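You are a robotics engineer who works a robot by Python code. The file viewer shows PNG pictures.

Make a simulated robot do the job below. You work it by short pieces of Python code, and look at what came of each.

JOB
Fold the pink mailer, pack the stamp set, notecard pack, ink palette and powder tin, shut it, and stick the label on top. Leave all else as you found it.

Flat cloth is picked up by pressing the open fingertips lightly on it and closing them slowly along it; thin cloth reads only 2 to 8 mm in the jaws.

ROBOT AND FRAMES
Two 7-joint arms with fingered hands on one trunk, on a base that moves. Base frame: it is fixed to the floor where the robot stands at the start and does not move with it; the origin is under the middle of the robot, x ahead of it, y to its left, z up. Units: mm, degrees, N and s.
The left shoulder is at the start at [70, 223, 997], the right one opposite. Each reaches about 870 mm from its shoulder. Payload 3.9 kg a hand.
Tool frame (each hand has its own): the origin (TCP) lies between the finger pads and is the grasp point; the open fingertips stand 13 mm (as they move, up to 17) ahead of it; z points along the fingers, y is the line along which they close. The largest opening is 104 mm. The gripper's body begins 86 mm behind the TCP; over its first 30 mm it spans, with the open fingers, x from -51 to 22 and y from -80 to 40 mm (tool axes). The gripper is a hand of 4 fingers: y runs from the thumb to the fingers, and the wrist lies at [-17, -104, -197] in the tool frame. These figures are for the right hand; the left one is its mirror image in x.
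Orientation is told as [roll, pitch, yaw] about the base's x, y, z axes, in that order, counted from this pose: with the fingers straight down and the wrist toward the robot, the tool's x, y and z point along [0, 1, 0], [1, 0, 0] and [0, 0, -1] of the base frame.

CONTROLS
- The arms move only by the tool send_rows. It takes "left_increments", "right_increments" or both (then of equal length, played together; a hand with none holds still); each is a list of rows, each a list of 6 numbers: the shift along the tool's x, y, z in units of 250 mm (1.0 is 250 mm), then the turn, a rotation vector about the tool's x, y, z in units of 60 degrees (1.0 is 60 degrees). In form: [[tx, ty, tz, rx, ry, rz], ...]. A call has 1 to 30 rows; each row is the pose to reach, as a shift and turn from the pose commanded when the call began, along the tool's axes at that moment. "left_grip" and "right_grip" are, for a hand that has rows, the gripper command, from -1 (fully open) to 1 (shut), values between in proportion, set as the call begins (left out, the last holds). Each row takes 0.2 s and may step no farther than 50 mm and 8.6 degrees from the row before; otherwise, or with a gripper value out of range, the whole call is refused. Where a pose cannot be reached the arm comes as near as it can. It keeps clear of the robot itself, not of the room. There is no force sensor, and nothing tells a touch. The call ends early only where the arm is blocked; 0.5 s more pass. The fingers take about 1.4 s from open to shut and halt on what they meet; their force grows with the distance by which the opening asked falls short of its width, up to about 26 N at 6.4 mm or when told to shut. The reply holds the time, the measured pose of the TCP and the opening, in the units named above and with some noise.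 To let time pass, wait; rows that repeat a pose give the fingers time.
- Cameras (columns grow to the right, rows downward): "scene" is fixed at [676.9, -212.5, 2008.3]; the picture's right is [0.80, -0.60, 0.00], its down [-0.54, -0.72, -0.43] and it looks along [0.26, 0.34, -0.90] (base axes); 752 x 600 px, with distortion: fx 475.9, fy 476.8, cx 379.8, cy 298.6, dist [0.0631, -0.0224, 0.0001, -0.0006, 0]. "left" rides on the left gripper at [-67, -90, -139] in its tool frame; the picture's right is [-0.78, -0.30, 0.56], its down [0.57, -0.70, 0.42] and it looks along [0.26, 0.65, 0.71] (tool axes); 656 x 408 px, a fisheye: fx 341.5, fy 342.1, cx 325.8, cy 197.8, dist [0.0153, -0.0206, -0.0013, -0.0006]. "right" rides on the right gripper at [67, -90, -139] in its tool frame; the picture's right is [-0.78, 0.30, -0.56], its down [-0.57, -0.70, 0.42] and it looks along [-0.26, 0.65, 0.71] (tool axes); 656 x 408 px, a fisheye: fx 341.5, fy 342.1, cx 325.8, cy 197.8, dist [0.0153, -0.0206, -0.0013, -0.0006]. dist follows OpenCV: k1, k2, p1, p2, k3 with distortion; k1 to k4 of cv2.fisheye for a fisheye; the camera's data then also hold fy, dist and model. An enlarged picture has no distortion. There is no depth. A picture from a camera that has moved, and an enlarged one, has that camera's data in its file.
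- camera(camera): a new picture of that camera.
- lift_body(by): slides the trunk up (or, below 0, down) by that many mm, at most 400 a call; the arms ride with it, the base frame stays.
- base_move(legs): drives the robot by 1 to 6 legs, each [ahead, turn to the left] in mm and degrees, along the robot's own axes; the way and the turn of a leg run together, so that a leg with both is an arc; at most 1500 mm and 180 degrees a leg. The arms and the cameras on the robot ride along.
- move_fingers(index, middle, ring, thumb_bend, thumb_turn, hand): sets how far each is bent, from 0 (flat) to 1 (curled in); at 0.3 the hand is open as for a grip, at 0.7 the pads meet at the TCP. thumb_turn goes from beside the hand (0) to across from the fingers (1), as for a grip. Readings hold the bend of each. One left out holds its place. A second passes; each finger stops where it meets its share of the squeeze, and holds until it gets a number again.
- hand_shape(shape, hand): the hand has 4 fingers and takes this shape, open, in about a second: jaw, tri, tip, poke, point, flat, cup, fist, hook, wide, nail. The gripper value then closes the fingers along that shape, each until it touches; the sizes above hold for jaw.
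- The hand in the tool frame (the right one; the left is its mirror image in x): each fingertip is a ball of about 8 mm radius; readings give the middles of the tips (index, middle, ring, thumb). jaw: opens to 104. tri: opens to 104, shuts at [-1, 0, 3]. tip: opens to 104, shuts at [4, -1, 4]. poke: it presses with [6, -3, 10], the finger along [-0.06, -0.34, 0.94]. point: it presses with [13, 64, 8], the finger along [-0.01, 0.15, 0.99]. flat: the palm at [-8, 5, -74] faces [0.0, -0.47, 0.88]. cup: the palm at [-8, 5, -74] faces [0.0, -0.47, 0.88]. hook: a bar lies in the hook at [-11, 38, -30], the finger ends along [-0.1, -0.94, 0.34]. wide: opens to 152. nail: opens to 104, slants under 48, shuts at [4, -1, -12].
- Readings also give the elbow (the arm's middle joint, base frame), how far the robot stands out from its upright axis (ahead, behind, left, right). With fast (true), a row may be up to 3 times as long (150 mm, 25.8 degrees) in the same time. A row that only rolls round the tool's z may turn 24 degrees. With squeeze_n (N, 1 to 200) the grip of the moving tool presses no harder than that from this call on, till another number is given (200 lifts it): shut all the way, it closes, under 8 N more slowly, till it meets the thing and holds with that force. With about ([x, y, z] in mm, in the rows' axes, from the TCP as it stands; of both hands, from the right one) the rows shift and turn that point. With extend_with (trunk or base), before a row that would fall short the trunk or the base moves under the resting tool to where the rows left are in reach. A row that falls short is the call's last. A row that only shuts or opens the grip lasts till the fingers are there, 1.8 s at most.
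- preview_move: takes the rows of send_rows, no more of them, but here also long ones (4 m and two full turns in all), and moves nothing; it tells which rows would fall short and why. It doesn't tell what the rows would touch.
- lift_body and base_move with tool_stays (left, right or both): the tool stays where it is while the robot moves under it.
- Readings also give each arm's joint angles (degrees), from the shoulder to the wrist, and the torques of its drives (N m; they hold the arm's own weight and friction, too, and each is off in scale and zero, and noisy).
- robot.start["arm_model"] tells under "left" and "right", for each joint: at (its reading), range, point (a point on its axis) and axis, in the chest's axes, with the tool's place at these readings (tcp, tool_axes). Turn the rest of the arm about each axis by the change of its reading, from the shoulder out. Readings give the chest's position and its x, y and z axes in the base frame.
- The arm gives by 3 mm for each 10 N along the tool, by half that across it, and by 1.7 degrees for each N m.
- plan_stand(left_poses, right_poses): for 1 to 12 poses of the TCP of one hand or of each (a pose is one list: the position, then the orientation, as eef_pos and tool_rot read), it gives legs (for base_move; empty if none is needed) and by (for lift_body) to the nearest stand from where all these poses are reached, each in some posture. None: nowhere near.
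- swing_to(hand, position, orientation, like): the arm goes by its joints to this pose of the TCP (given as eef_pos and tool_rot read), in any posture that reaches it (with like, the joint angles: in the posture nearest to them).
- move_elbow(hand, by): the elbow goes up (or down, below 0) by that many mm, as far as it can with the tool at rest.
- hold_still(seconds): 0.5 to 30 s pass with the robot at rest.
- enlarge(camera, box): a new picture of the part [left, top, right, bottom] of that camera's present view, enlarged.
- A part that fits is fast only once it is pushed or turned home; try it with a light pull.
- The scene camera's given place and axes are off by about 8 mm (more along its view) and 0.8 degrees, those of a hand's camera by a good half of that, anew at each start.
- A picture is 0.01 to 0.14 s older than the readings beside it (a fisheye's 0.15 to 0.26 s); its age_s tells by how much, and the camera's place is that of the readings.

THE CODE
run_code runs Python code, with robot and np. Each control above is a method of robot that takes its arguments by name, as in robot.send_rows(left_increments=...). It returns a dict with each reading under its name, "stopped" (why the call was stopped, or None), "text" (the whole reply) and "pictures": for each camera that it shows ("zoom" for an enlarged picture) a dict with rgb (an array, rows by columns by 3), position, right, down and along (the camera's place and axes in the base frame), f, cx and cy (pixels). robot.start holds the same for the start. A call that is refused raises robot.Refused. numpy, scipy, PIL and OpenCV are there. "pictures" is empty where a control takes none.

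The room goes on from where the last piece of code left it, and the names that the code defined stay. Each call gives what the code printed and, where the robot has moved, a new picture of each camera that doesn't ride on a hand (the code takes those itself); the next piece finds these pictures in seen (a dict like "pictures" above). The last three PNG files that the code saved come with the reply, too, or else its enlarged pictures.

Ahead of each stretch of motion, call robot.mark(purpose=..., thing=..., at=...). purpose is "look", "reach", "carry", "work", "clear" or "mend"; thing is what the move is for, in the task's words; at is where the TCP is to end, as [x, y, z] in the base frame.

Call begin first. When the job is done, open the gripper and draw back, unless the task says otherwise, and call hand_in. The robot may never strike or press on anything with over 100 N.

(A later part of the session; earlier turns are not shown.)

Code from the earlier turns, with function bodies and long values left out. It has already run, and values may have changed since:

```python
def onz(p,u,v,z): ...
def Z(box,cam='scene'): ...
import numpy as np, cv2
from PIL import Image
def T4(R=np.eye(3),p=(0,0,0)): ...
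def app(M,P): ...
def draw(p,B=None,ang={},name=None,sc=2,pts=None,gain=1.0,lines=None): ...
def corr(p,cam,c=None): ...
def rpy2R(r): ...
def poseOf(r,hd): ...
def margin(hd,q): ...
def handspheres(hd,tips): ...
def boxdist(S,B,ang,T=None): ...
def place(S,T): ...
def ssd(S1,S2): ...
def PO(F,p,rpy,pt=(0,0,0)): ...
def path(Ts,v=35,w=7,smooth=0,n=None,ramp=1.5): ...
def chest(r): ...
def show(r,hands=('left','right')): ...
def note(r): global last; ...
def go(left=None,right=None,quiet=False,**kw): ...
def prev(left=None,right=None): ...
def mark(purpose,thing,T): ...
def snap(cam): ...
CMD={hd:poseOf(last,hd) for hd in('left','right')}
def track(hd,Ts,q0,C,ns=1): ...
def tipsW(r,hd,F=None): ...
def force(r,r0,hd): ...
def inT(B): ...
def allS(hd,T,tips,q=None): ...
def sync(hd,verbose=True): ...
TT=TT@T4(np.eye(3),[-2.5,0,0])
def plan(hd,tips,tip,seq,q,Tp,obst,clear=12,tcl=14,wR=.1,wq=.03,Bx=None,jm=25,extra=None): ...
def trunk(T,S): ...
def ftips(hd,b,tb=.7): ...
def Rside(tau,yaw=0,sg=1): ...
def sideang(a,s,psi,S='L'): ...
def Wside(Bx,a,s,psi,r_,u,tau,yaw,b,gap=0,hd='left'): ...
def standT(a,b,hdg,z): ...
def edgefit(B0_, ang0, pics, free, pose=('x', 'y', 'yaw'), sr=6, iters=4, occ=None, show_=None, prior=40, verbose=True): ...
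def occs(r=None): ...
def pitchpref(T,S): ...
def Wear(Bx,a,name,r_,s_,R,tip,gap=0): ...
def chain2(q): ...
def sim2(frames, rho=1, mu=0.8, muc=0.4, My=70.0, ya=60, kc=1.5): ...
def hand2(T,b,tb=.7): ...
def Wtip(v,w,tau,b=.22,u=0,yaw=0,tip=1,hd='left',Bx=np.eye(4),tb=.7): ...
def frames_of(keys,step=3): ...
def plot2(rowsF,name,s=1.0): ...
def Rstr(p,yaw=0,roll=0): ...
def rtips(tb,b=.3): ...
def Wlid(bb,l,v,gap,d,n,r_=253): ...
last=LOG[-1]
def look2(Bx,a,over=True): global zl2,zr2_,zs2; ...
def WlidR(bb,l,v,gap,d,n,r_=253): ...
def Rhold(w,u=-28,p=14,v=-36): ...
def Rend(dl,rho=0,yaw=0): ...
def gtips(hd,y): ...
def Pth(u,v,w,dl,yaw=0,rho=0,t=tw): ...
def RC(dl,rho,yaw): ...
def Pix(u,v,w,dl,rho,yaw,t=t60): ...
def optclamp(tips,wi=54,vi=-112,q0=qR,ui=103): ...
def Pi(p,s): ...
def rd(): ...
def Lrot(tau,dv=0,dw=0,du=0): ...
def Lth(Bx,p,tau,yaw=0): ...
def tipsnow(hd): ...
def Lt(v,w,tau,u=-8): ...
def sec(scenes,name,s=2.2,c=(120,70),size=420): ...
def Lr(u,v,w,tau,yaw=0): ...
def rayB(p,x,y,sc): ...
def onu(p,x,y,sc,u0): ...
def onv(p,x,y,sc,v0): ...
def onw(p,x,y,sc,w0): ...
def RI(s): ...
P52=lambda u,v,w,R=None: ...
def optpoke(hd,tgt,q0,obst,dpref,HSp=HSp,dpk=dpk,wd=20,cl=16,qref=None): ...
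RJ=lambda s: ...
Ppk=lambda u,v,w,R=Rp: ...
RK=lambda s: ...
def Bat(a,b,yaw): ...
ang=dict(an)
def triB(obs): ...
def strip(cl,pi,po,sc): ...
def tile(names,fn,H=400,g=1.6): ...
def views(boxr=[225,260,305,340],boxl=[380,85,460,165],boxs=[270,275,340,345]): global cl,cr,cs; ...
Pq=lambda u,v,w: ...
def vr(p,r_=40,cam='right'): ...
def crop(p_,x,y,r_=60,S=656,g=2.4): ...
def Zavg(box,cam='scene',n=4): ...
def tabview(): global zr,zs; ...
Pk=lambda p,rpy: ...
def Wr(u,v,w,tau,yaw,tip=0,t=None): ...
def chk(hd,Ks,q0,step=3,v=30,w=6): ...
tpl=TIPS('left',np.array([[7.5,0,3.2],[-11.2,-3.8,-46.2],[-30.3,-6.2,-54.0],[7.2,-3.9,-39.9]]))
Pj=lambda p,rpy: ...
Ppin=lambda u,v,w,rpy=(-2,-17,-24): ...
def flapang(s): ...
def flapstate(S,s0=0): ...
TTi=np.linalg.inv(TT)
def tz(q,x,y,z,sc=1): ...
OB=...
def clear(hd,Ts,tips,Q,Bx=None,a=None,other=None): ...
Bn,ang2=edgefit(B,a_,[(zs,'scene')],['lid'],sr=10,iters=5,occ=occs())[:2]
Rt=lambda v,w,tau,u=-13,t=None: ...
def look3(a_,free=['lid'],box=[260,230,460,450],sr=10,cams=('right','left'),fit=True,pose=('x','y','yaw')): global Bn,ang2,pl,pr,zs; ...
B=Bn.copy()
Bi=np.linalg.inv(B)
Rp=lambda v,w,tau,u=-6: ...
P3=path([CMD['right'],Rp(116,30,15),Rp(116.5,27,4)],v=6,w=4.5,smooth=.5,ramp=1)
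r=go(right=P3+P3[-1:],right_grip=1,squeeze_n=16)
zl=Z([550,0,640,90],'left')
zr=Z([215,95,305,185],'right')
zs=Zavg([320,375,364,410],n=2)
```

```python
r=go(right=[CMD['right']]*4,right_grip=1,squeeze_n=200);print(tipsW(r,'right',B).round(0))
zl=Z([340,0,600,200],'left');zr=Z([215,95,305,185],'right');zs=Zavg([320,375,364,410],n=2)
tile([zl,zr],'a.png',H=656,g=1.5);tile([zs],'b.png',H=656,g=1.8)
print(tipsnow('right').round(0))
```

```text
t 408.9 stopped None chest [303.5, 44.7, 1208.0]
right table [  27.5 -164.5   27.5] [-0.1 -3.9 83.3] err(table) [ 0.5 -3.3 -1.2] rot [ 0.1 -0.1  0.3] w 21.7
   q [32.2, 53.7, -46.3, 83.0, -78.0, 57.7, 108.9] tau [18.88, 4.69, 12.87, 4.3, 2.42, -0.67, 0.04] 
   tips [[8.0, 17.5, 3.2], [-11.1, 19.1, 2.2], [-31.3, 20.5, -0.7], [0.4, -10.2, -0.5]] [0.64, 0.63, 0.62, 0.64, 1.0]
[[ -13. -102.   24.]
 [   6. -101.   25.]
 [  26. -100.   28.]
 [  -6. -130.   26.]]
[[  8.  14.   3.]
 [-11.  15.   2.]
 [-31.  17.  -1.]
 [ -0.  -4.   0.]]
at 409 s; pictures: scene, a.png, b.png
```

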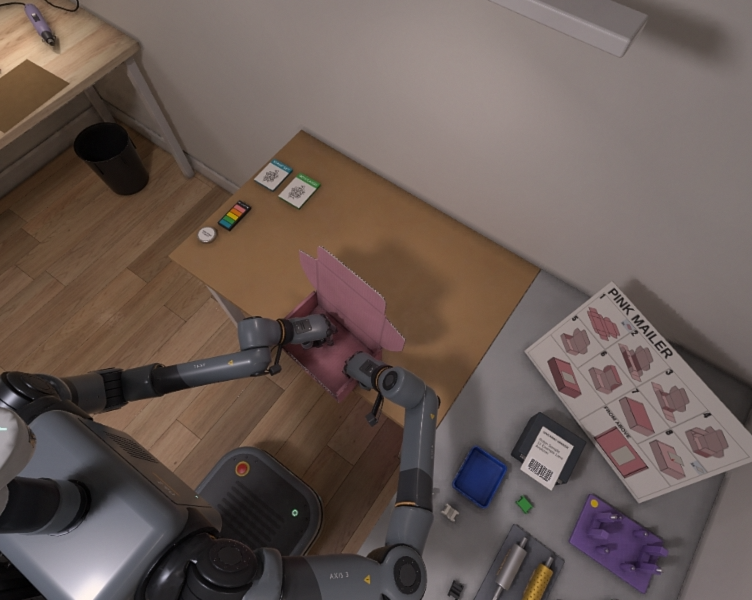

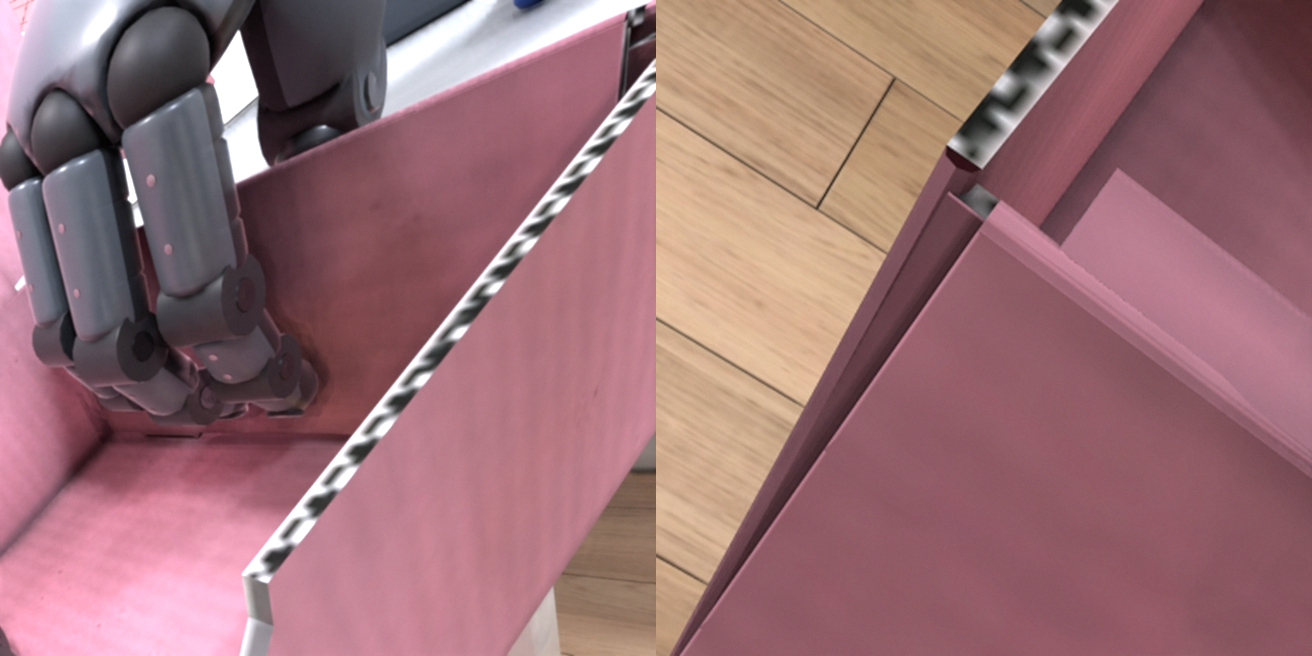

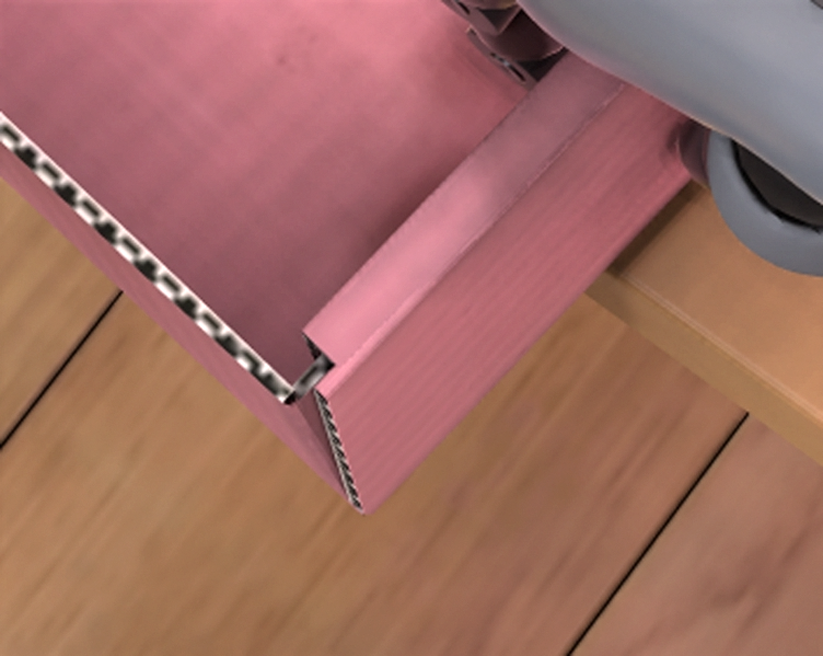

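```python
ang.update(rR=70,iR=110,F=85)
zs=Z([260,230,460,450]);Bn,ang2=edgefit(B,ang,[(zs,'scene')],['lid'],sr=8,iters=5,occ=occs())[:2];print(inT(Bn))
B=Bn.copy();Bi=np.linalg.inv(B);C=chest(last);qL=np.array(last['left_joint angles']);qR=np.array(last['right_joint angles'])
SR=allS('right',poseOf(last,'right'),tipsnow('right'),qR)
for rpy in [(-11.8,-35,16),(-10,-35,0),(-8,-35,-15),(-5,-35,-30),(-15,-35,-15),(0,-38,-45)]:
    Tg=PO(B,[-62,-109,80],list(rpy),tpl[0])
    Ps=path([CMD['left'],PO(B,[-10,0,95],[-2,-22,-22],tpl[0]),PO(B,[-66,-85,105],list(rpy),tpl[0]),Tg],v=30)
    Q,E=track('left',Ps,qL,C);S=allS('left',Tg,tpl,Q[-1]);D=boxdist(S[np.r_[1:10,11:len(S)]],B,ang)
    print(rpy,Q[-1].round(0),E.max().round(1),'jm',round(margin('left',Q[-1])),'other',round(ssd(S,SR)),'box',min((round(D[n].min()),n) for n in D),'dir',(rpy2R(list(rpy))@[.06,-.34,.94]).round(2))
```

```text
[137] med 0.36 {'x': (0.0, 1.0), 'y': (3.9, 0.6), 'yaw': (-0.3, 0.2), 'lid': (-3.5, 0.3)}
(array([ 46.3, -42.2,   1.7]), array([ 0. ,  0. , -6.7]))
(-11.8, -35, 16) [-17.  -9. -53.  97. -82. -49.  80.] 0.0 jm 14 other 23 box (16, 'iR') dir [ 0.3 -0.1 -1. ]
(-10, -35, 0) [-20.  -7. -50. 104. -65. -33.  58.] 0.0 jm 16 other 20 box (16, 'iR') dir [ 0.3 -0.1 -1. ]
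(-8, -35, -15) [-15.   1. -49. 110. -37. -31.  35.] 0.0 jm 24 other 14 box (16, 'iR') dir [ 0.2 -0.1 -1. ]
(-5, -35, -30) [ -5.  11. -49. 115. -12. -32.  20.] 0.0 jm 29 other 11 box (15, 'iR') dir [ 0.2 -0.1 -1. ]
(-15, -35, -15) [-13.   3. -48. 112. -23. -29.  29.] 0.0 jm 26 other 12 box (16, 'iR') dir [ 0.2 -0.2 -0.9]
(0, -38, -45) [  3.  22. -50. 116.   7. -26.   9.] 0.0 jm 28 other 13 box (12, 'F') dir [ 0.3 -0.2 -0.9]
at 409 s; pictures: scene, 746_zoom.png
```

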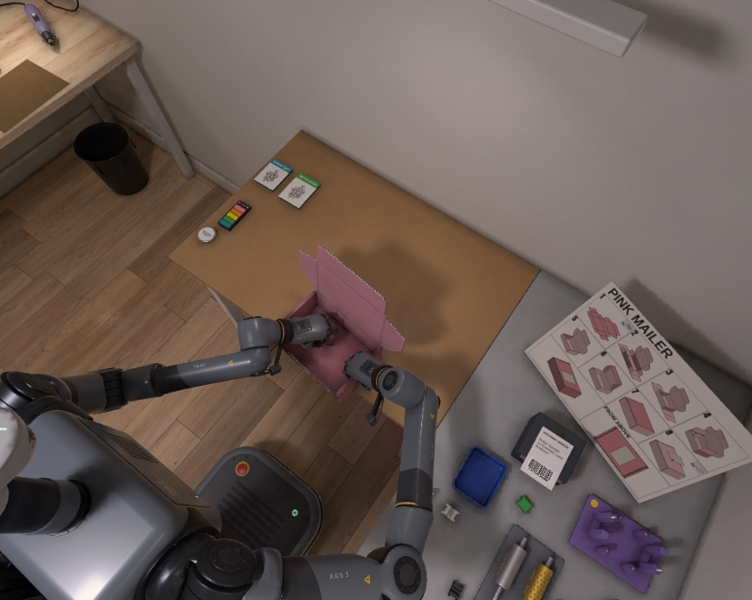

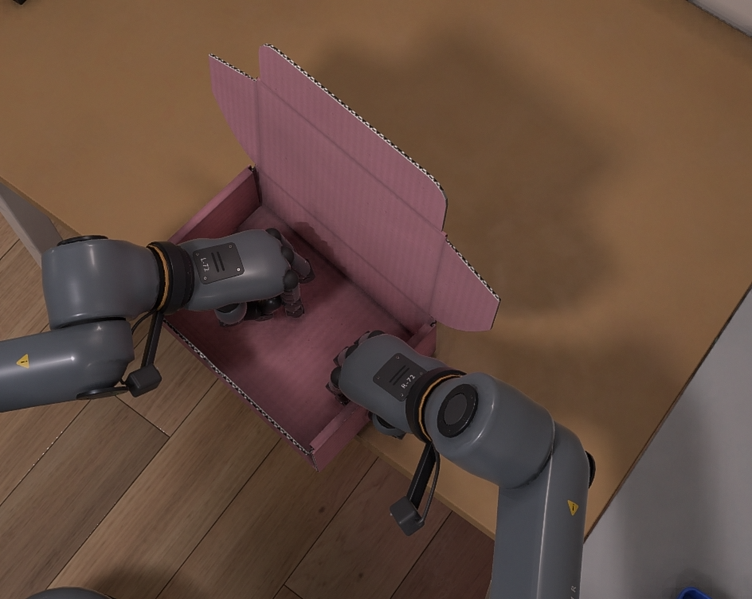

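```python
B2=Bat(55,20,0);M=B2@np.linalg.inv(B);TR1=M@CMD['right']
Qr,E=track('right',path([CMD['right'],TR1]),qR,C);print(Qr[-1].round(0),E.max())
SR2=allS('right',TR1,tipsnow('right'),Qr[-1])
for rpy in [(-11.8,-35,16),(-10,-35,5),(-10,-35,-5),(-8,-35,-15)]:
    Tg=PO(B2,[-62,-109,80],list(rpy),tpl[0])
    Ps=path([CMD['left'],PO(B,[5,10,90],[-2,-22,-22],tpl[0]),PO(B2,[-66,-90,105],list(rpy),tpl[0]),Tg],v=30)
    Q,E=track('left',Ps,qL,C);S=allS('left',Tg,tpl,Q[-1]);D=boxdist(S[np.r_[1:10,11:len(S)]],B2,ang)
    print(rpy,Q[-1].round(0),E.max().round(1),'jm',round(margin('left',Q[-1])),'other',round(ssd(S,SR2)),'box',min((round(D[n].min()),n) for n in D))
for da in (0,100,200):
    S=SR2.copy();S[:,:3]+=TT[:3,0]*da;P_=app(TTi,S[:,:3]);m=P_[:,1]-S[:,3]<-388
    print(da,'clutter',round(ssd(S,OB)),'lowest over gray',(P_[m,2]-S[m,3]).min().round(0),'rightmost',(P_[:,1]-S[:,3]).min().round(0),'elbow',P_[56].round(0))
```

```text
[ 41.  43. -51.  73. -80.  61. 106.] 3.9803177124032424e-06
(-11.8, -35, 16) [-18.  -8. -48.  99. -82. -50.  80.] 0.0 jm 15 other 23 box (16, 'iR')
(-10, -35, 5) [-20.  -7. -46. 104. -73. -39.  68.] 0.0 jm 16 other 19 box (16, 'iR')
(-10, -35, -5) [-21.  -5. -44. 109. -56. -31.  50.] 0.0 jm 18 other 15 box (16, 'iR')
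(-8, -35, -15) [-17.   1. -44. 113. -38. -31.  36.] 0.0 jm 24 other 12 box (16, 'iR')
0 clutter 158 lowest over gray 179.0 rightmost -463.0 elbow [-212. -411.  260.]
100 clutter 164 lowest over gray 179.0 rightmost -463.0 elbow [-112. -411.  260.]
200 clutter 181 lowest over gray 179.0 rightmost -463.0 elbow [ -12. -411.  260.]
at 409 s; pictures: scene
```

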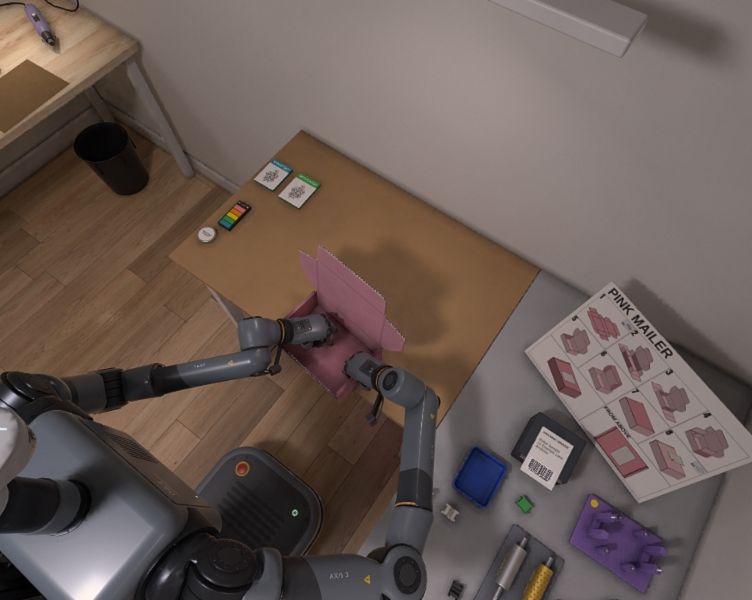

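```python
rpyP=[-10,-35,3]
Thov=PO(B2,[-70,-92,108],rpyP,tpl[0])
PL=path([CMD['left'],PO(B,[10,10,50],[-2,-17,-22],tpl[0]),PO(B,[-5,10,100],[-4,-22,-18],tpl[0]),Thov],v=26,smooth=.8)
PR=[CMD['right']]*3+path([CMD['right'],TR1],v=12,w=2,ramp=1.5)
n=max(len(PL),len(PR));PL+=PL[-1:]*(n-len(PL));PR+=PR[-1:]*(n-len(PR));print(n)
Q,E=track('left',PL,qL,C);tr=tipsnow('right')
for i in range(0,n):
    Bx=PR[i]@np.linalg.inv(CMD['right'])@B;S=allS('left',PL[i],tpl,Q[i]);D=boxdist(S,Bx,ang)
    print(i,min((round(D[k_].min()),k_) for k_ in D),round(ssd(S,place(handspheres('right',tr),PR[i]))),end=' | ')
t_=prev(left=PL,right=PR);assert 'fall short' not in t_ and 'every row' in t_
mark('carry','pink mailer: onto the table',TR1)
r=go(left=PL,right=PR)
look3(ang,box=[230,200,430,420],fit=False,cams=())
```

```text
10
0 (-2, 'base') 55 | 1 (21, 'base') 59 | 2 (25, 'F') 63 | 3 (34, 'F') 64 | 4 (45, 'F') 59 | 5 (45, 'F') 47 | 6 (42, 'F') 32 | 7 (41, 'F') 23 | 8 (32, 'F') 28 | 9 (31, 'F') 32 | every row is in reach
t 412.7 stopped None chest [304.1, 45.9, 1206.6]
left table [-17.4 -64.5 110.5] [-10.5 -35.    3.2] err(table) [-0.9 -0.4 -0.7] rot [-0.  -0.4 -0.1] w 0.0
   q [-9.8, 8.7, -52.8, 114.0, -59.5, -52.1, 68.9] tau [4.26, -4.32, 0.15, 9.23, -1.17, 0.64, 0.11] 
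   tips [[-7.0, 0.2, 3.1], [11.0, -3.1, -45.3], [30.1, -6.6, -54.1], [-6.5, -4.1, -40.2]] [0.71, 0.93, 0.95, 1.0, 1.0]
right table [  50.2 -101.3   28. ] [ 0.2 -4.2 90.3] err(table) [ 0.6 -0.9 -0.7] rot [-0.2  0.2  0.1] w 11.2
   q [41.0, 43.0, -50.5, 73.2, -79.4, 61.5, 106.4] tau [19.3, 7.79, 10.95, 2.77, 1.36, -0.18, -0.01] 
   tips [[8.5, 14.7, 3.9], [-10.7, 15.9, 3.5], [-31.1, 16.0, -0.7], [-0.1, -3.3, 1.0]] [0.65, 0.65, 0.64, 0.72, 1.0]
at 413 s; pictures: scene, a.png
```

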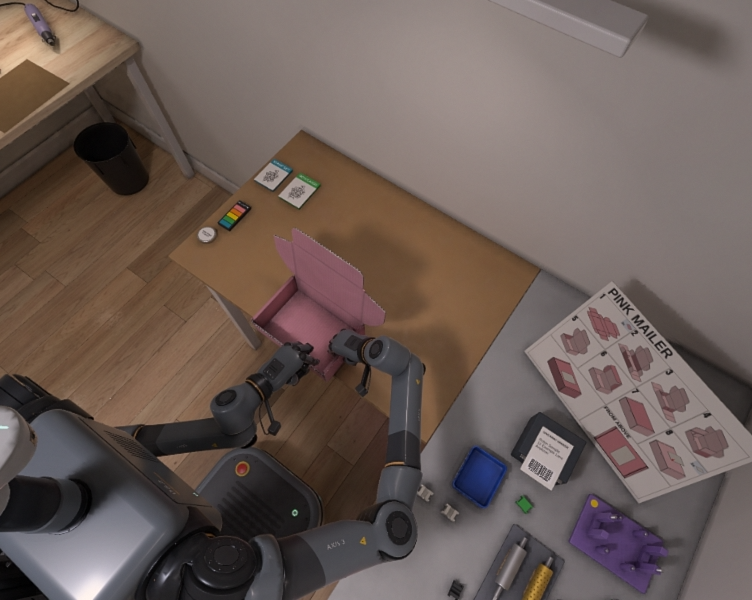

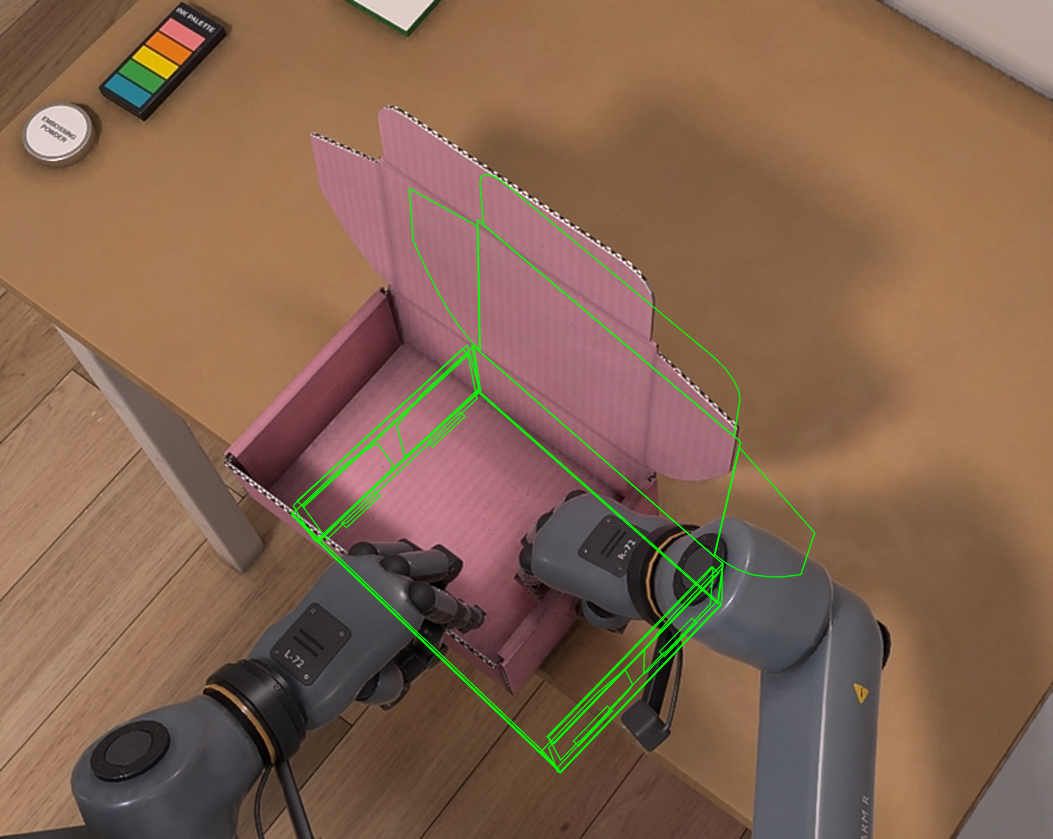

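```python
q=corr(snap('scene'),'scene')
f=lambda x,y,z:app(TTi,onz(q,x,y,z)).round(0)
print('left leg foot',f(255,346,0),'right leg foot',f(404,458,0))
for xy in((240,448),(262,449),(316,494),(323,520),(300,575),(197,490)): print(xy,f(*xy,230))
print(last['stands out'],last['robot x, y, heading'])
zs=Z([150,280,430,600]);Image.fromarray(zs['rgb']).save('a.png')
```

```text
left leg foot [  38.  465. -800.] right leg foot [  38. -337. -800.]
(240, 448) [-303.  150. -570.]
(262, 449) [-260.   84. -570.]
(316, 494) [-261. -165. -570.]
(323, 520) [-309. -235. -570.]
(300, 575) [-472. -274. -570.]
(197, 490) [-487.  173. -570.]
[621.0, 242.0, 315.0, 456.0] [302.8, 46.7, 17.0]
at 413 s; pictures: a.png
```

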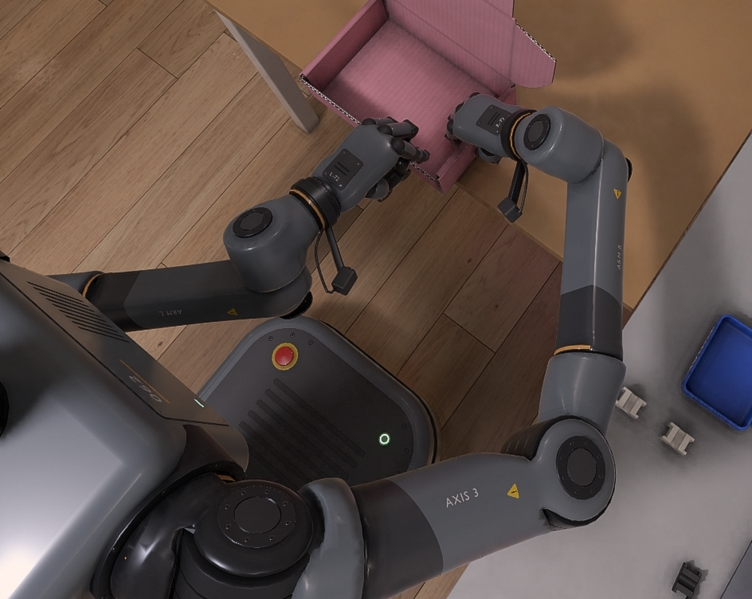

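```python
C0=chest(last);Tg=T4(np.eye(3),TT[:3,0]*200)
mark('carry','pink mailer: onto the table',Tg@CMD['right'])
r=note(robot.base_move(legs=[[200,0]]));print(r['stopped'],r['robot x, y, heading'],r['t'])
C=chest(r);M=C@np.linalg.inv(C0);print((TTi@C)[:3,3])
for hd in('left','right'):
    CMD[hd]=M@CMD[hd];Ts_=sync(hd)
    globals()['sy'+hd]=Ts_
show(r)
B=Tg@B2;B[:3,3]+=TT[:3,1]*3;Bi=np.linalg.inv(B)
look3(ang,box=[270,160,470,380],sr=16)
```

```text
None [498.8, 105.5, 16.9] 414.6
[-285.1  -32.7  406.6]
left cmd vs old [-1.5 -1.2  0.6] [ 0.1 -0.4 -0.4] vs meas [-1.2 -0.8  2.2] [ 0.1 -0.1 -0.2] res 0.8219095591257428
right cmd vs old [-1.2 -0.9  0.9] [-0.1 -0.4 -0. ] vs meas [-1.2 -0.4  1.2] [ 0.1 -0.5 -0.1] res 0.9831568661580832
t 414.6 stopped None chest [498.0, 106.3, 1206.6]
left table [186.  -63.2 109.1] [-10.4 -34.9   3.2] err(table) [-0.3 -0.4 -1.6] rot [ 0.  -0.3 -0.1] w 0.0
   q [-9.7, 8.6, -52.7, 113.9, -59.4, -52.1, 68.8] tau [4.91, -4.57, -0.04, 9.22, -1.08, 0.59, 0.09] 
   tips [[-7.0, 0.2, 3.1], [11.0, -3.1, -45.3], [30.1, -6.6, -54.1], [-6.5, -4.1, -40.2]] [0.71, 0.93, 0.95, 1.0, 1.0]
right table [252.4 -99.6  27.8] [ 0.2 -4.2 90.3] err(table) [ 0.1 -0.5 -0.4] rot [-0.2  0.1  0.1] w 12.2
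   q [41.0, 43.1, -50.5, 73.4, -79.5, 61.5, 106.6] tau [20.11, 7.76, 11.23, 2.66, 1.37, -0.15, -0.01] 
   tips [[8.2, 14.6, 2.7], [-10.7, 15.9, 3.5], [-31.1, 16.0, -0.7], [-0.1, -3.3, 1.0]] [0.65, 0.65, 0.65, 0.68, 1.0]
[138] med 0.34 {'x': (2.9, 1.4), 'y': (1.6, 0.5), 'yaw': (-1.6, 0.2), 'lid': (-3.1, 0.5)}
(array([257.9,  24.6,   1.7]), array([ 0. ,  0. , -1.6]))
at 415 s; pictures: scene, a.png, b.png, c.png
```

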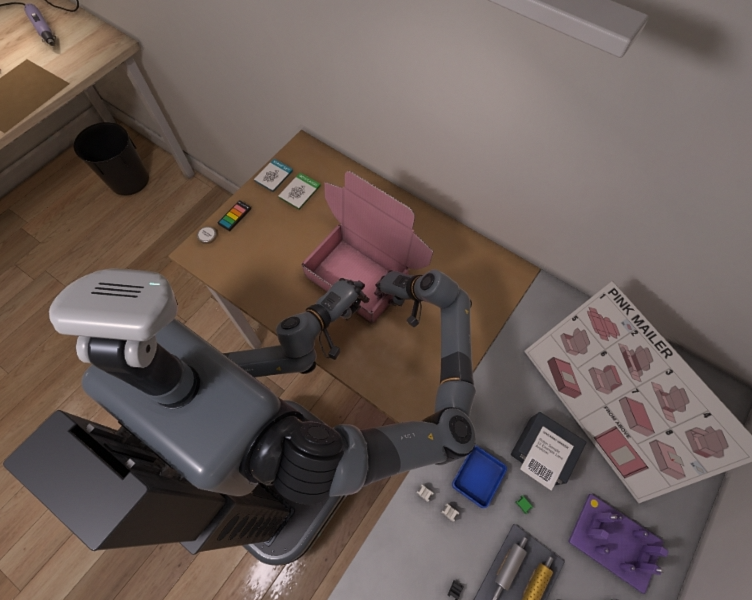

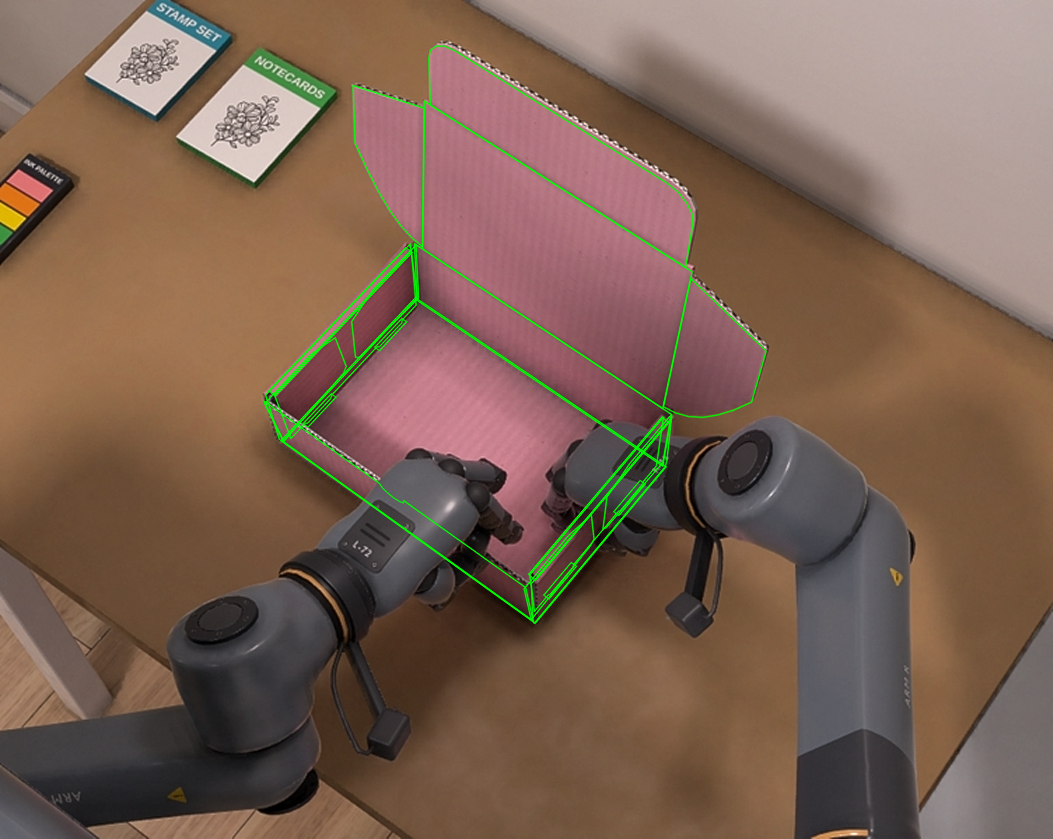

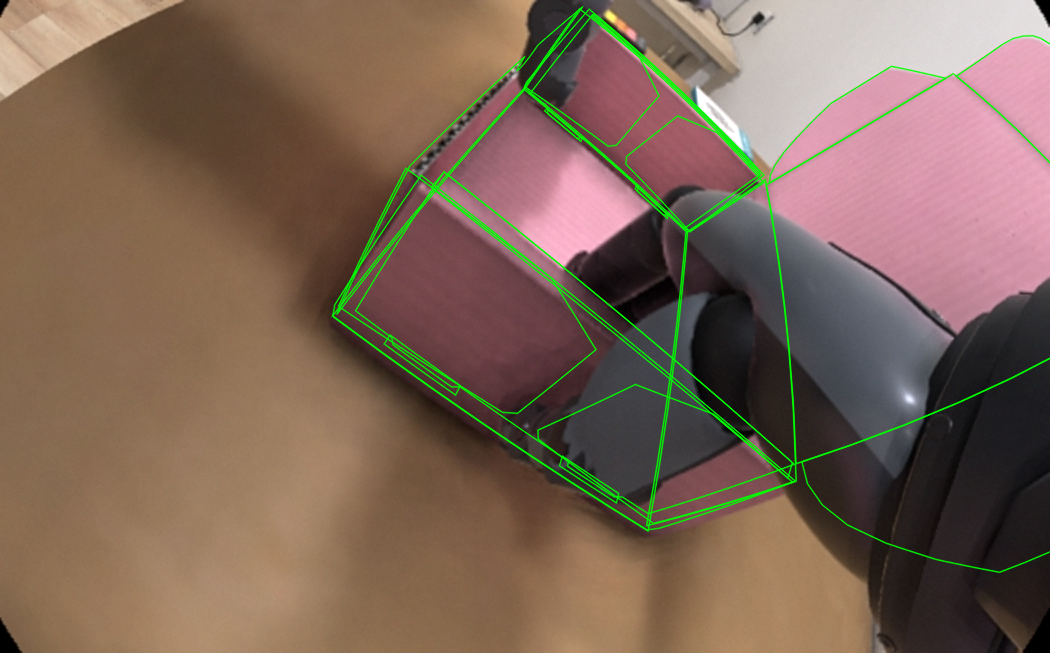

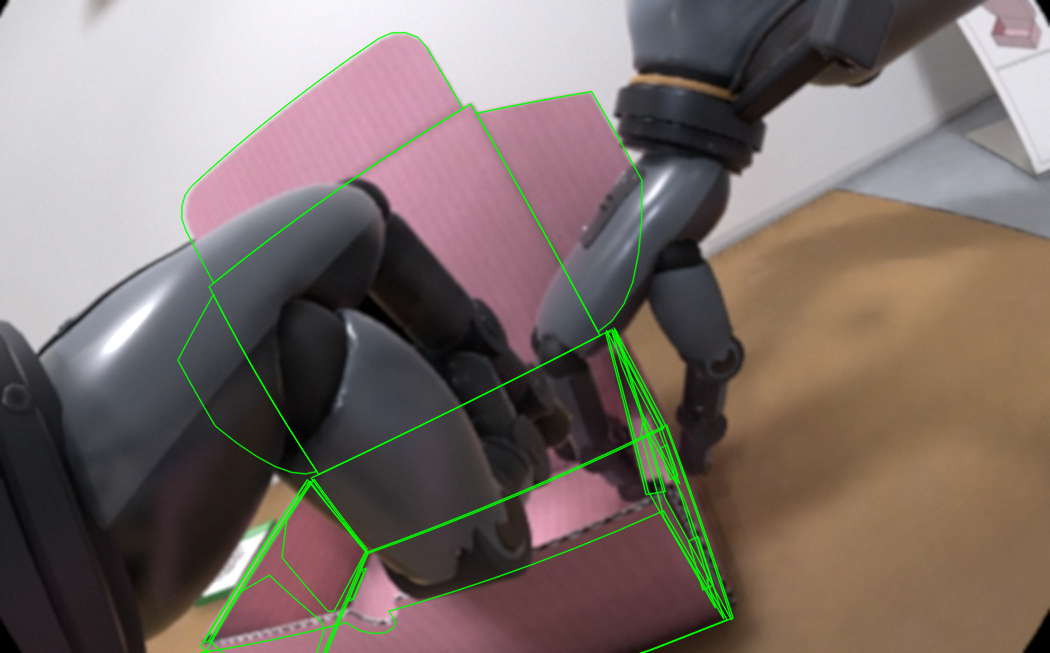

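```python
B=Bn.copy();Bi=np.linalg.inv(B);ang.update(F=88,lid=-3.1)
CMD['left']=syleft;CMD['right']=syright
print(tipsW(last,'left',B)[0],tipsW(last,'right',B).round(1))
zl=Z([320,230,450,360],'left');zr=Z([240,10,380,150],'right')
tp_=tipsW(last,'left')[:1]
a_=draw(corr(zl,'left'),None,sc=1,gain=1.6,pts=tp_);b_=draw(corr(zr,'right'),None,sc=1,gain=1.6,pts=tp_)
Image.fromarray(np.hstack([a_,b_])).save('a.png')
```

```text
[-67.5 -97.2 106.1] [[ -10.6 -109.8   24.5]
 [   8.2 -107.9   23.7]
 [  28.6 -107.4   27.9]
 [  -1.7 -127.5   24.9]]
at 415 s; pictures: a.png
```

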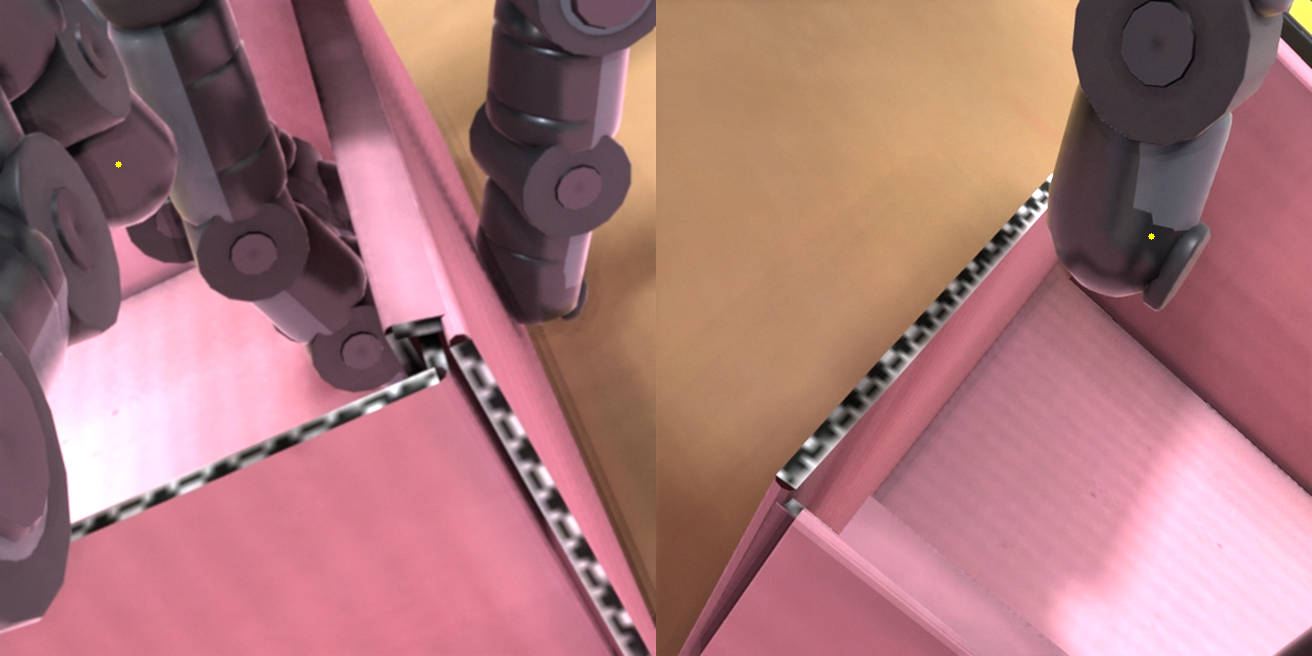

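```python
L_=corr(zl,'left');R_=corr(zr,'right')
for nm,a_,b_ in [('strip inner',(390,325),(215,495)),('strip outer',(441,315),(180,530)),('tip',(122,165),(456,232)),('front top',(440,368),(124,474))]:
    print(nm,*triB([rayB(L_,*a_,1),rayB(R_,*b_,1)]))
def stripR(p_,pi,po):
    a_=onu(p_,*pi,1,-76);b_=onu(p_,*po,1,-76);d=a_-b_;print(a_,b_,'phi',np.degrees(np.arctan2(d[2],d[1])).round(1))
stripR(L_,(390,325),(441,315))
```

```text
strip inner [ -73.4 -116.2   75.9] [0.9, 0.9]
strip outer [ -73.8 -121.9   74.5] [1.2, 1.2]
tip [-70.3 -98.6 105.7] [1.3, 1.3]
front top [ -81.3 -119.9   74. ] [1.2, 1.2]
[ -76.  -116.2   78.7] [ -76.  -121.6   77.3] phi 14.5
at 415 s; pictures: none, as the robot has not moved
```

```python
tl=np.array(last['left_fingertips']);Pl=lambda u,v,w:PO(B,[u,v,w],rpyP,tl[0])
P=path([CMD['left'],Pl(-60,-109,95),Pl(-58,-111.3,84)],v=12,smooth=.5,ramp=.8)[:-1]+path([Pl(-58,-111.3,84),Pl(-57.5,-109.8,70)],v=5,ramp=.5)
SR=occs()[1];Q,E=track('left',P,np.array(last['left_joint angles']),C);clear('left',P[:-3],tl,Q[:-3],other=SR)
rl0=last
mark('work','pink mailer: press the right tabs into their slots',P[-1])
r=go(right=[CMD['right']]*2,right_grip=1,squeeze_n=4,quiet=True)
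r=go(left=P)
print(tipsW(r,'left',B)[0].round(1),force(r,rl0,'left'),tipsW(r,'right',B).round(1))
def rview():
    global zl,zr
    zl=Z(vr([-70,-117,76],40,'left'),'left');zr=Z(vr([-66,-116,78],40,'right'),'right');tile([zl,zr],'a.png',H=656,g=1.6)
rview()
```

```text
left box -2 ('rR', 3, 0) table 74 clutter 314 other 19 jm 31
t 417.8 stopped None chest [498.2, 105.4, 1207.7]
left table [195.6 -75.8  72.6] [ -9.8 -35.    1.1] err(table) [-0.3  0.3 -0.5] rot [0.  0.  0.3] w 0.0
   q [-4.1, 12.6, -54.7, 106.8, -59.8, -51.3, 78.2] tau [5.13, -4.51, 1.0, 9.61, -1.1, 0.32, 0.02] 
   tips [[-7.0, 0.2, 3.1], [11.0, -3.1, -45.3], [30.1, -6.6, -54.1], [-6.5, -4.1, -40.2]] [0.71, 0.93, 0.95, 1.0, 1.0]
[ -57.8 -109.5   69.5] [-1.1 -1.3 -0.3] [[ -10.7 -109.9   25.1]
 [   7.7 -108.    25.6]
 [  28.2 -106.4   29.3]
 [  -2.2 -132.1   25.3]]
at 418 s; pictures: scene, a.png
```

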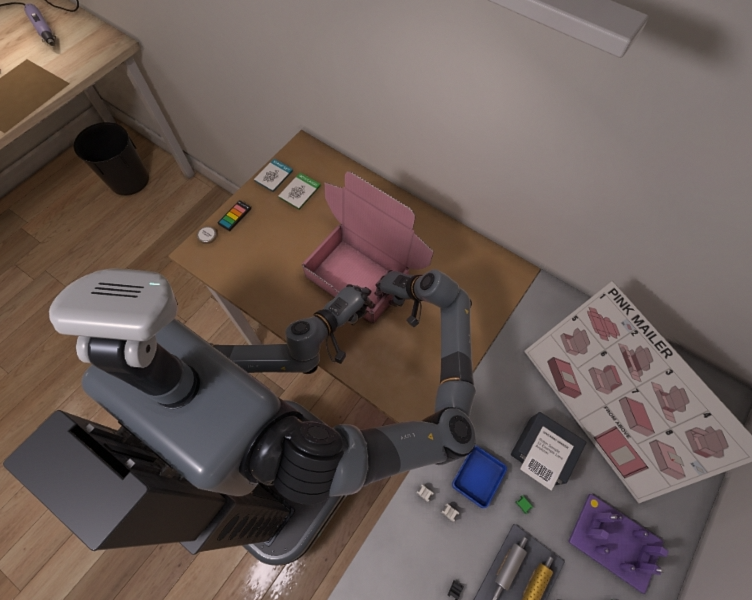

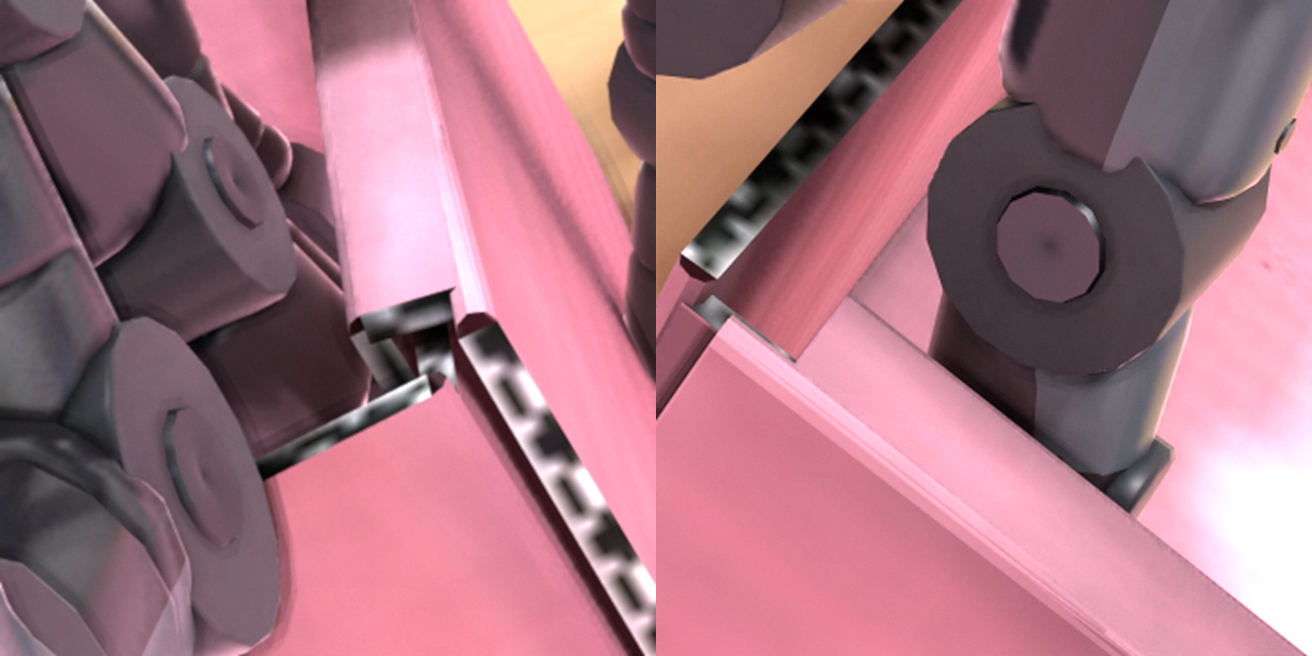

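```python
L_=corr(zl,'left');R_=corr(zr,'right')
for nm,a_,b_ in [('strip inner',(361,316),(193,297)),('strip outer',(453,289),(141,361))]:
    print(nm,*triB([rayB(L_,*a_,1),rayB(R_,*b_,1)]))
stripR(L_,(361,316),(453,289))
print(tipsnow('right').round(1),tipsW(last,'right',B).round(1))
tp_=tipsW(last,'left')[:1]
a_=draw(L_,None,sc=1,gain=1.6,pts=tp_);b_=draw(R_,None,sc=1,gain=1.6,pts=tp_)
Image.fromarray(np.hstack([a_,b_])).save('a.png')
```

```text
strip inner [ -73.9 -119.8   77. ] [0.0, 0.0]
strip outer [ -73.9 -125.5   75.8] [0.0, 0.0]
[ -76.  -120.2   77.9] [ -76.  -125.9   76.8] phi 11.4
[[  8.3  15.6   4.1]
 [-10.7  16.1   3.3]
 [-30.9  17.3   0.4]
 [ -0.1  -7.9   2.5]] [[ -10.7 -109.9   25.1]
 [   7.7 -108.    25.6]
 [  28.2 -106.4   29.3]
 [  -2.2 -132.1   25.3]]
at 418 s; pictures: scene, a.png
```

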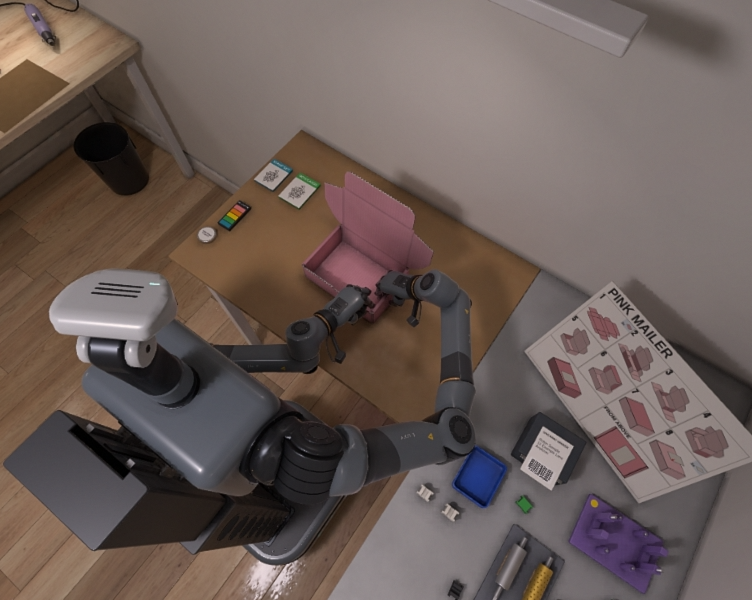

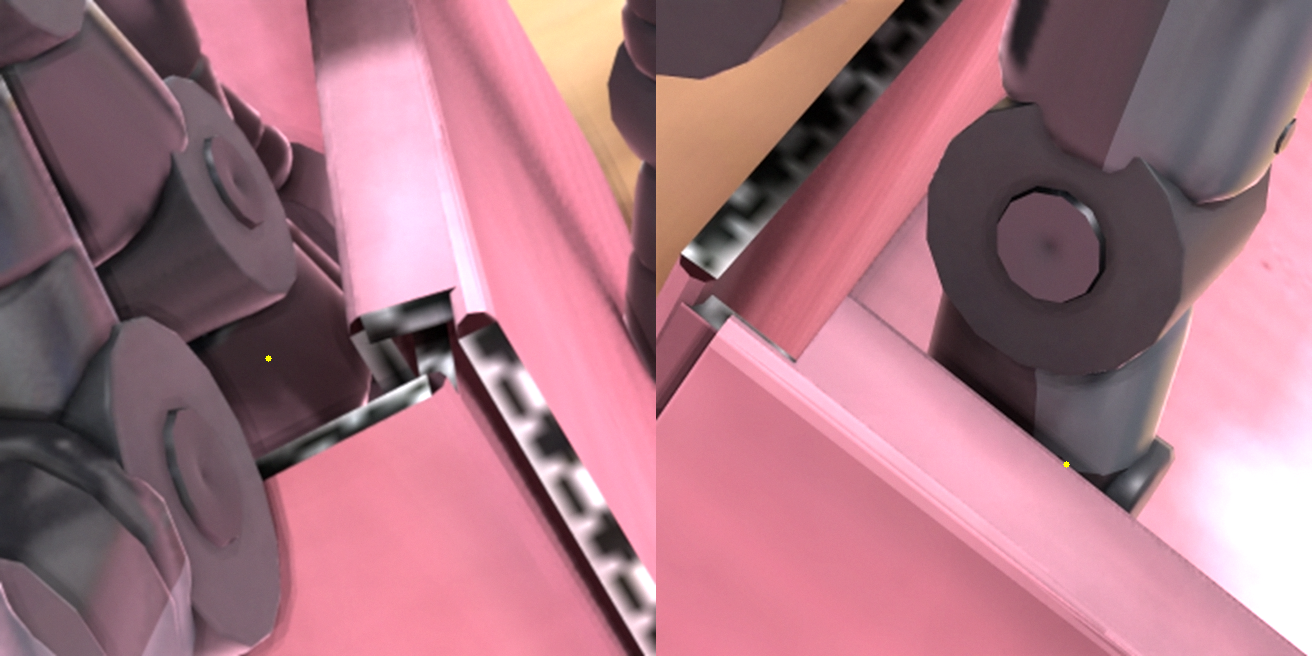

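```python
P=path([CMD['left'],Pl(-58,-109,86),Pl(-58,-116.6,89),Pl(-58,-116.6,84)],v=9,ramp=.5)+path([Pl(-58,-116.6,84),Pl(-57.5,-116,70)],v=5,ramp=.5)
mark('mend','pink mailer: press the right tabs into their slots',P[-1])
r=go(left=P)
print(tipsW(r,'left',B)[0].round(1),force(r,rl0,'left'),tipsW(r,'right',B).round(1))
rview()
```

```text
t 419.8 stopped None chest [495.0, 104.9, 1207.4]
left table [194.8 -81.   81.5] [-10.5 -35.9   1.2] err(table) [-0.9  1.3  8.4] rot [-0.9 -0.6  0.3] w 0.0
   q [-2.0, 13.1, -56.1, 106.9, -59.3, -53.2, 79.2] tau [0.97, -1.68, 0.39, 1.5, 0.96, -0.2, -0.23] 
   tips [[-7.0, 1.9, 2.9], [11.0, -3.1, -45.3], [30.1, -6.6, -54.1], [-6.5, -4.1, -40.2]] [0.7, 0.93, 0.95, 1.0, 1.0]
[ -57.2 -114.6   79.6] [-7.5  1.8 14.8] [[ -11.7 -110.5   24.4]
 [   6.4 -110.    25.8]
 [  27.2 -107.    28.6]
 [  -2.5 -133.5   24.5]]
at 420 s; pictures: scene, a.png
```

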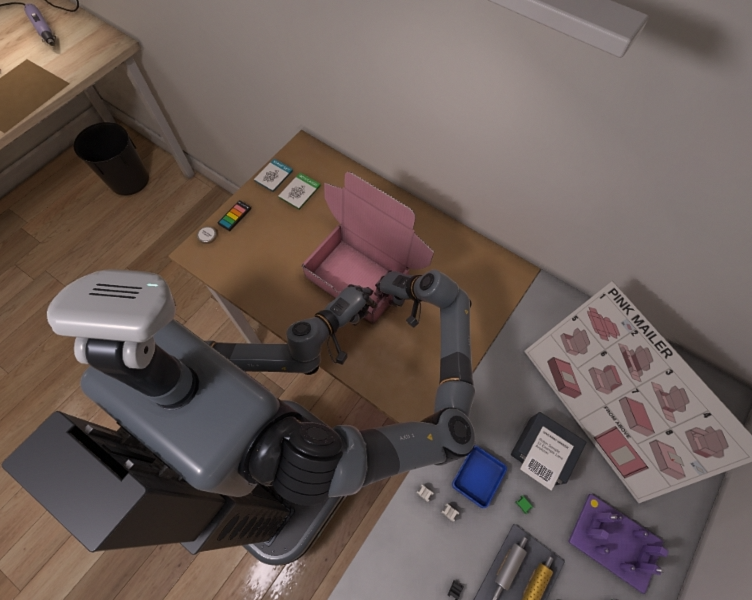

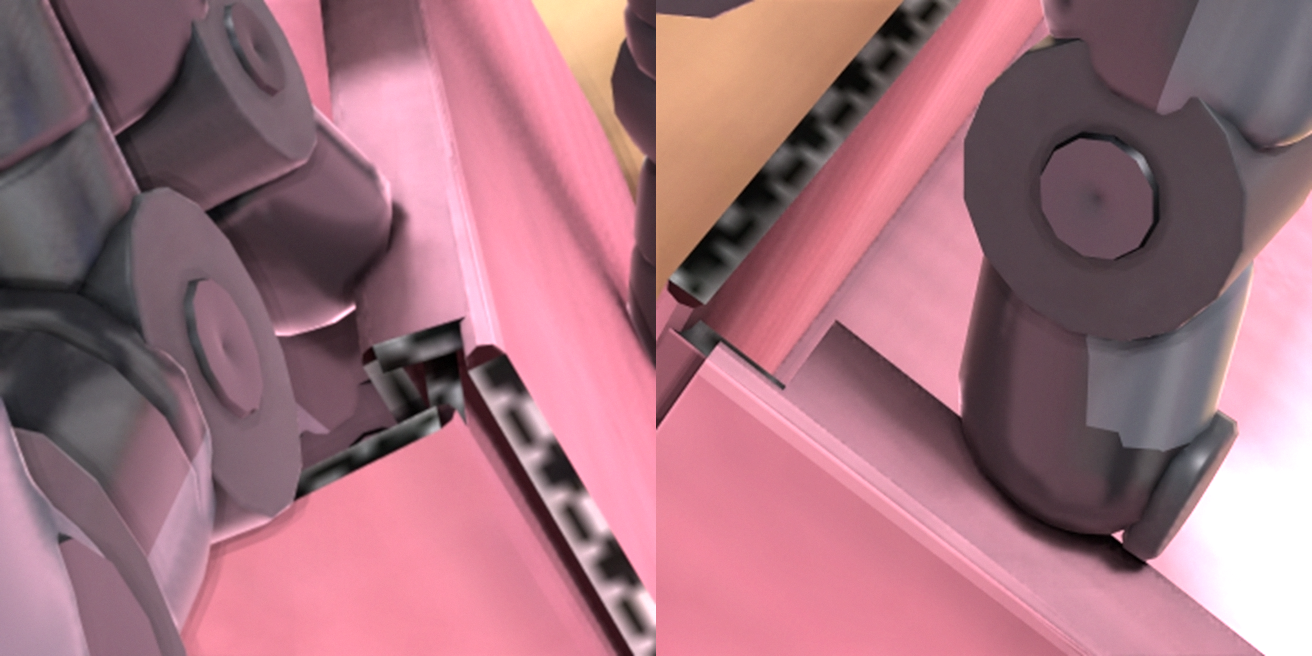

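```python
P=path([CMD['left'],Pl(-58.5,-118.3,57)],v=3.5,ramp=.5)
mark('work','pink mailer: press the right tabs into their slots',P[-1])
r=go(left=P)
print(tipsW(r,'left',B)[0].round(1),force(r,rl0,'left'),tipsW(r,'right',B).round(1))
rview()
```

```text
t 421.4 stopped None chest [494.0, 104.6, 1206.3]
left table [190.7 -87.9  80. ] [-11.4 -36.7   1.7] err(table) [-3.9 -3.3 19.9] rot [-1.7 -1.2  0.1] w 0.0
   q [-2.3, 12.9, -56.5, 105.6, -61.7, -52.2, 82.0] tau [-3.52, 2.29, 0.0, -5.27, 2.98, -1.33, -0.63] 
   tips [[-7.0, 6.1, 5.3], [11.0, -3.1, -45.3], [30.1, -6.6, -54.1], [-7.5, -2.7, -40.5]] [0.67, 0.93, 0.95, 1.0, 1.0]
[ -56.3 -121.9   78.9] [-7.8  0.4 27.9] [[ -12.6 -112.    25.5]
 [   5.7 -110.9   26.9]
 [  26.5 -107.9   29.7]
 [  -2.4 -135.8   25. ]]
at 421 s; pictures: scene, a.png
```

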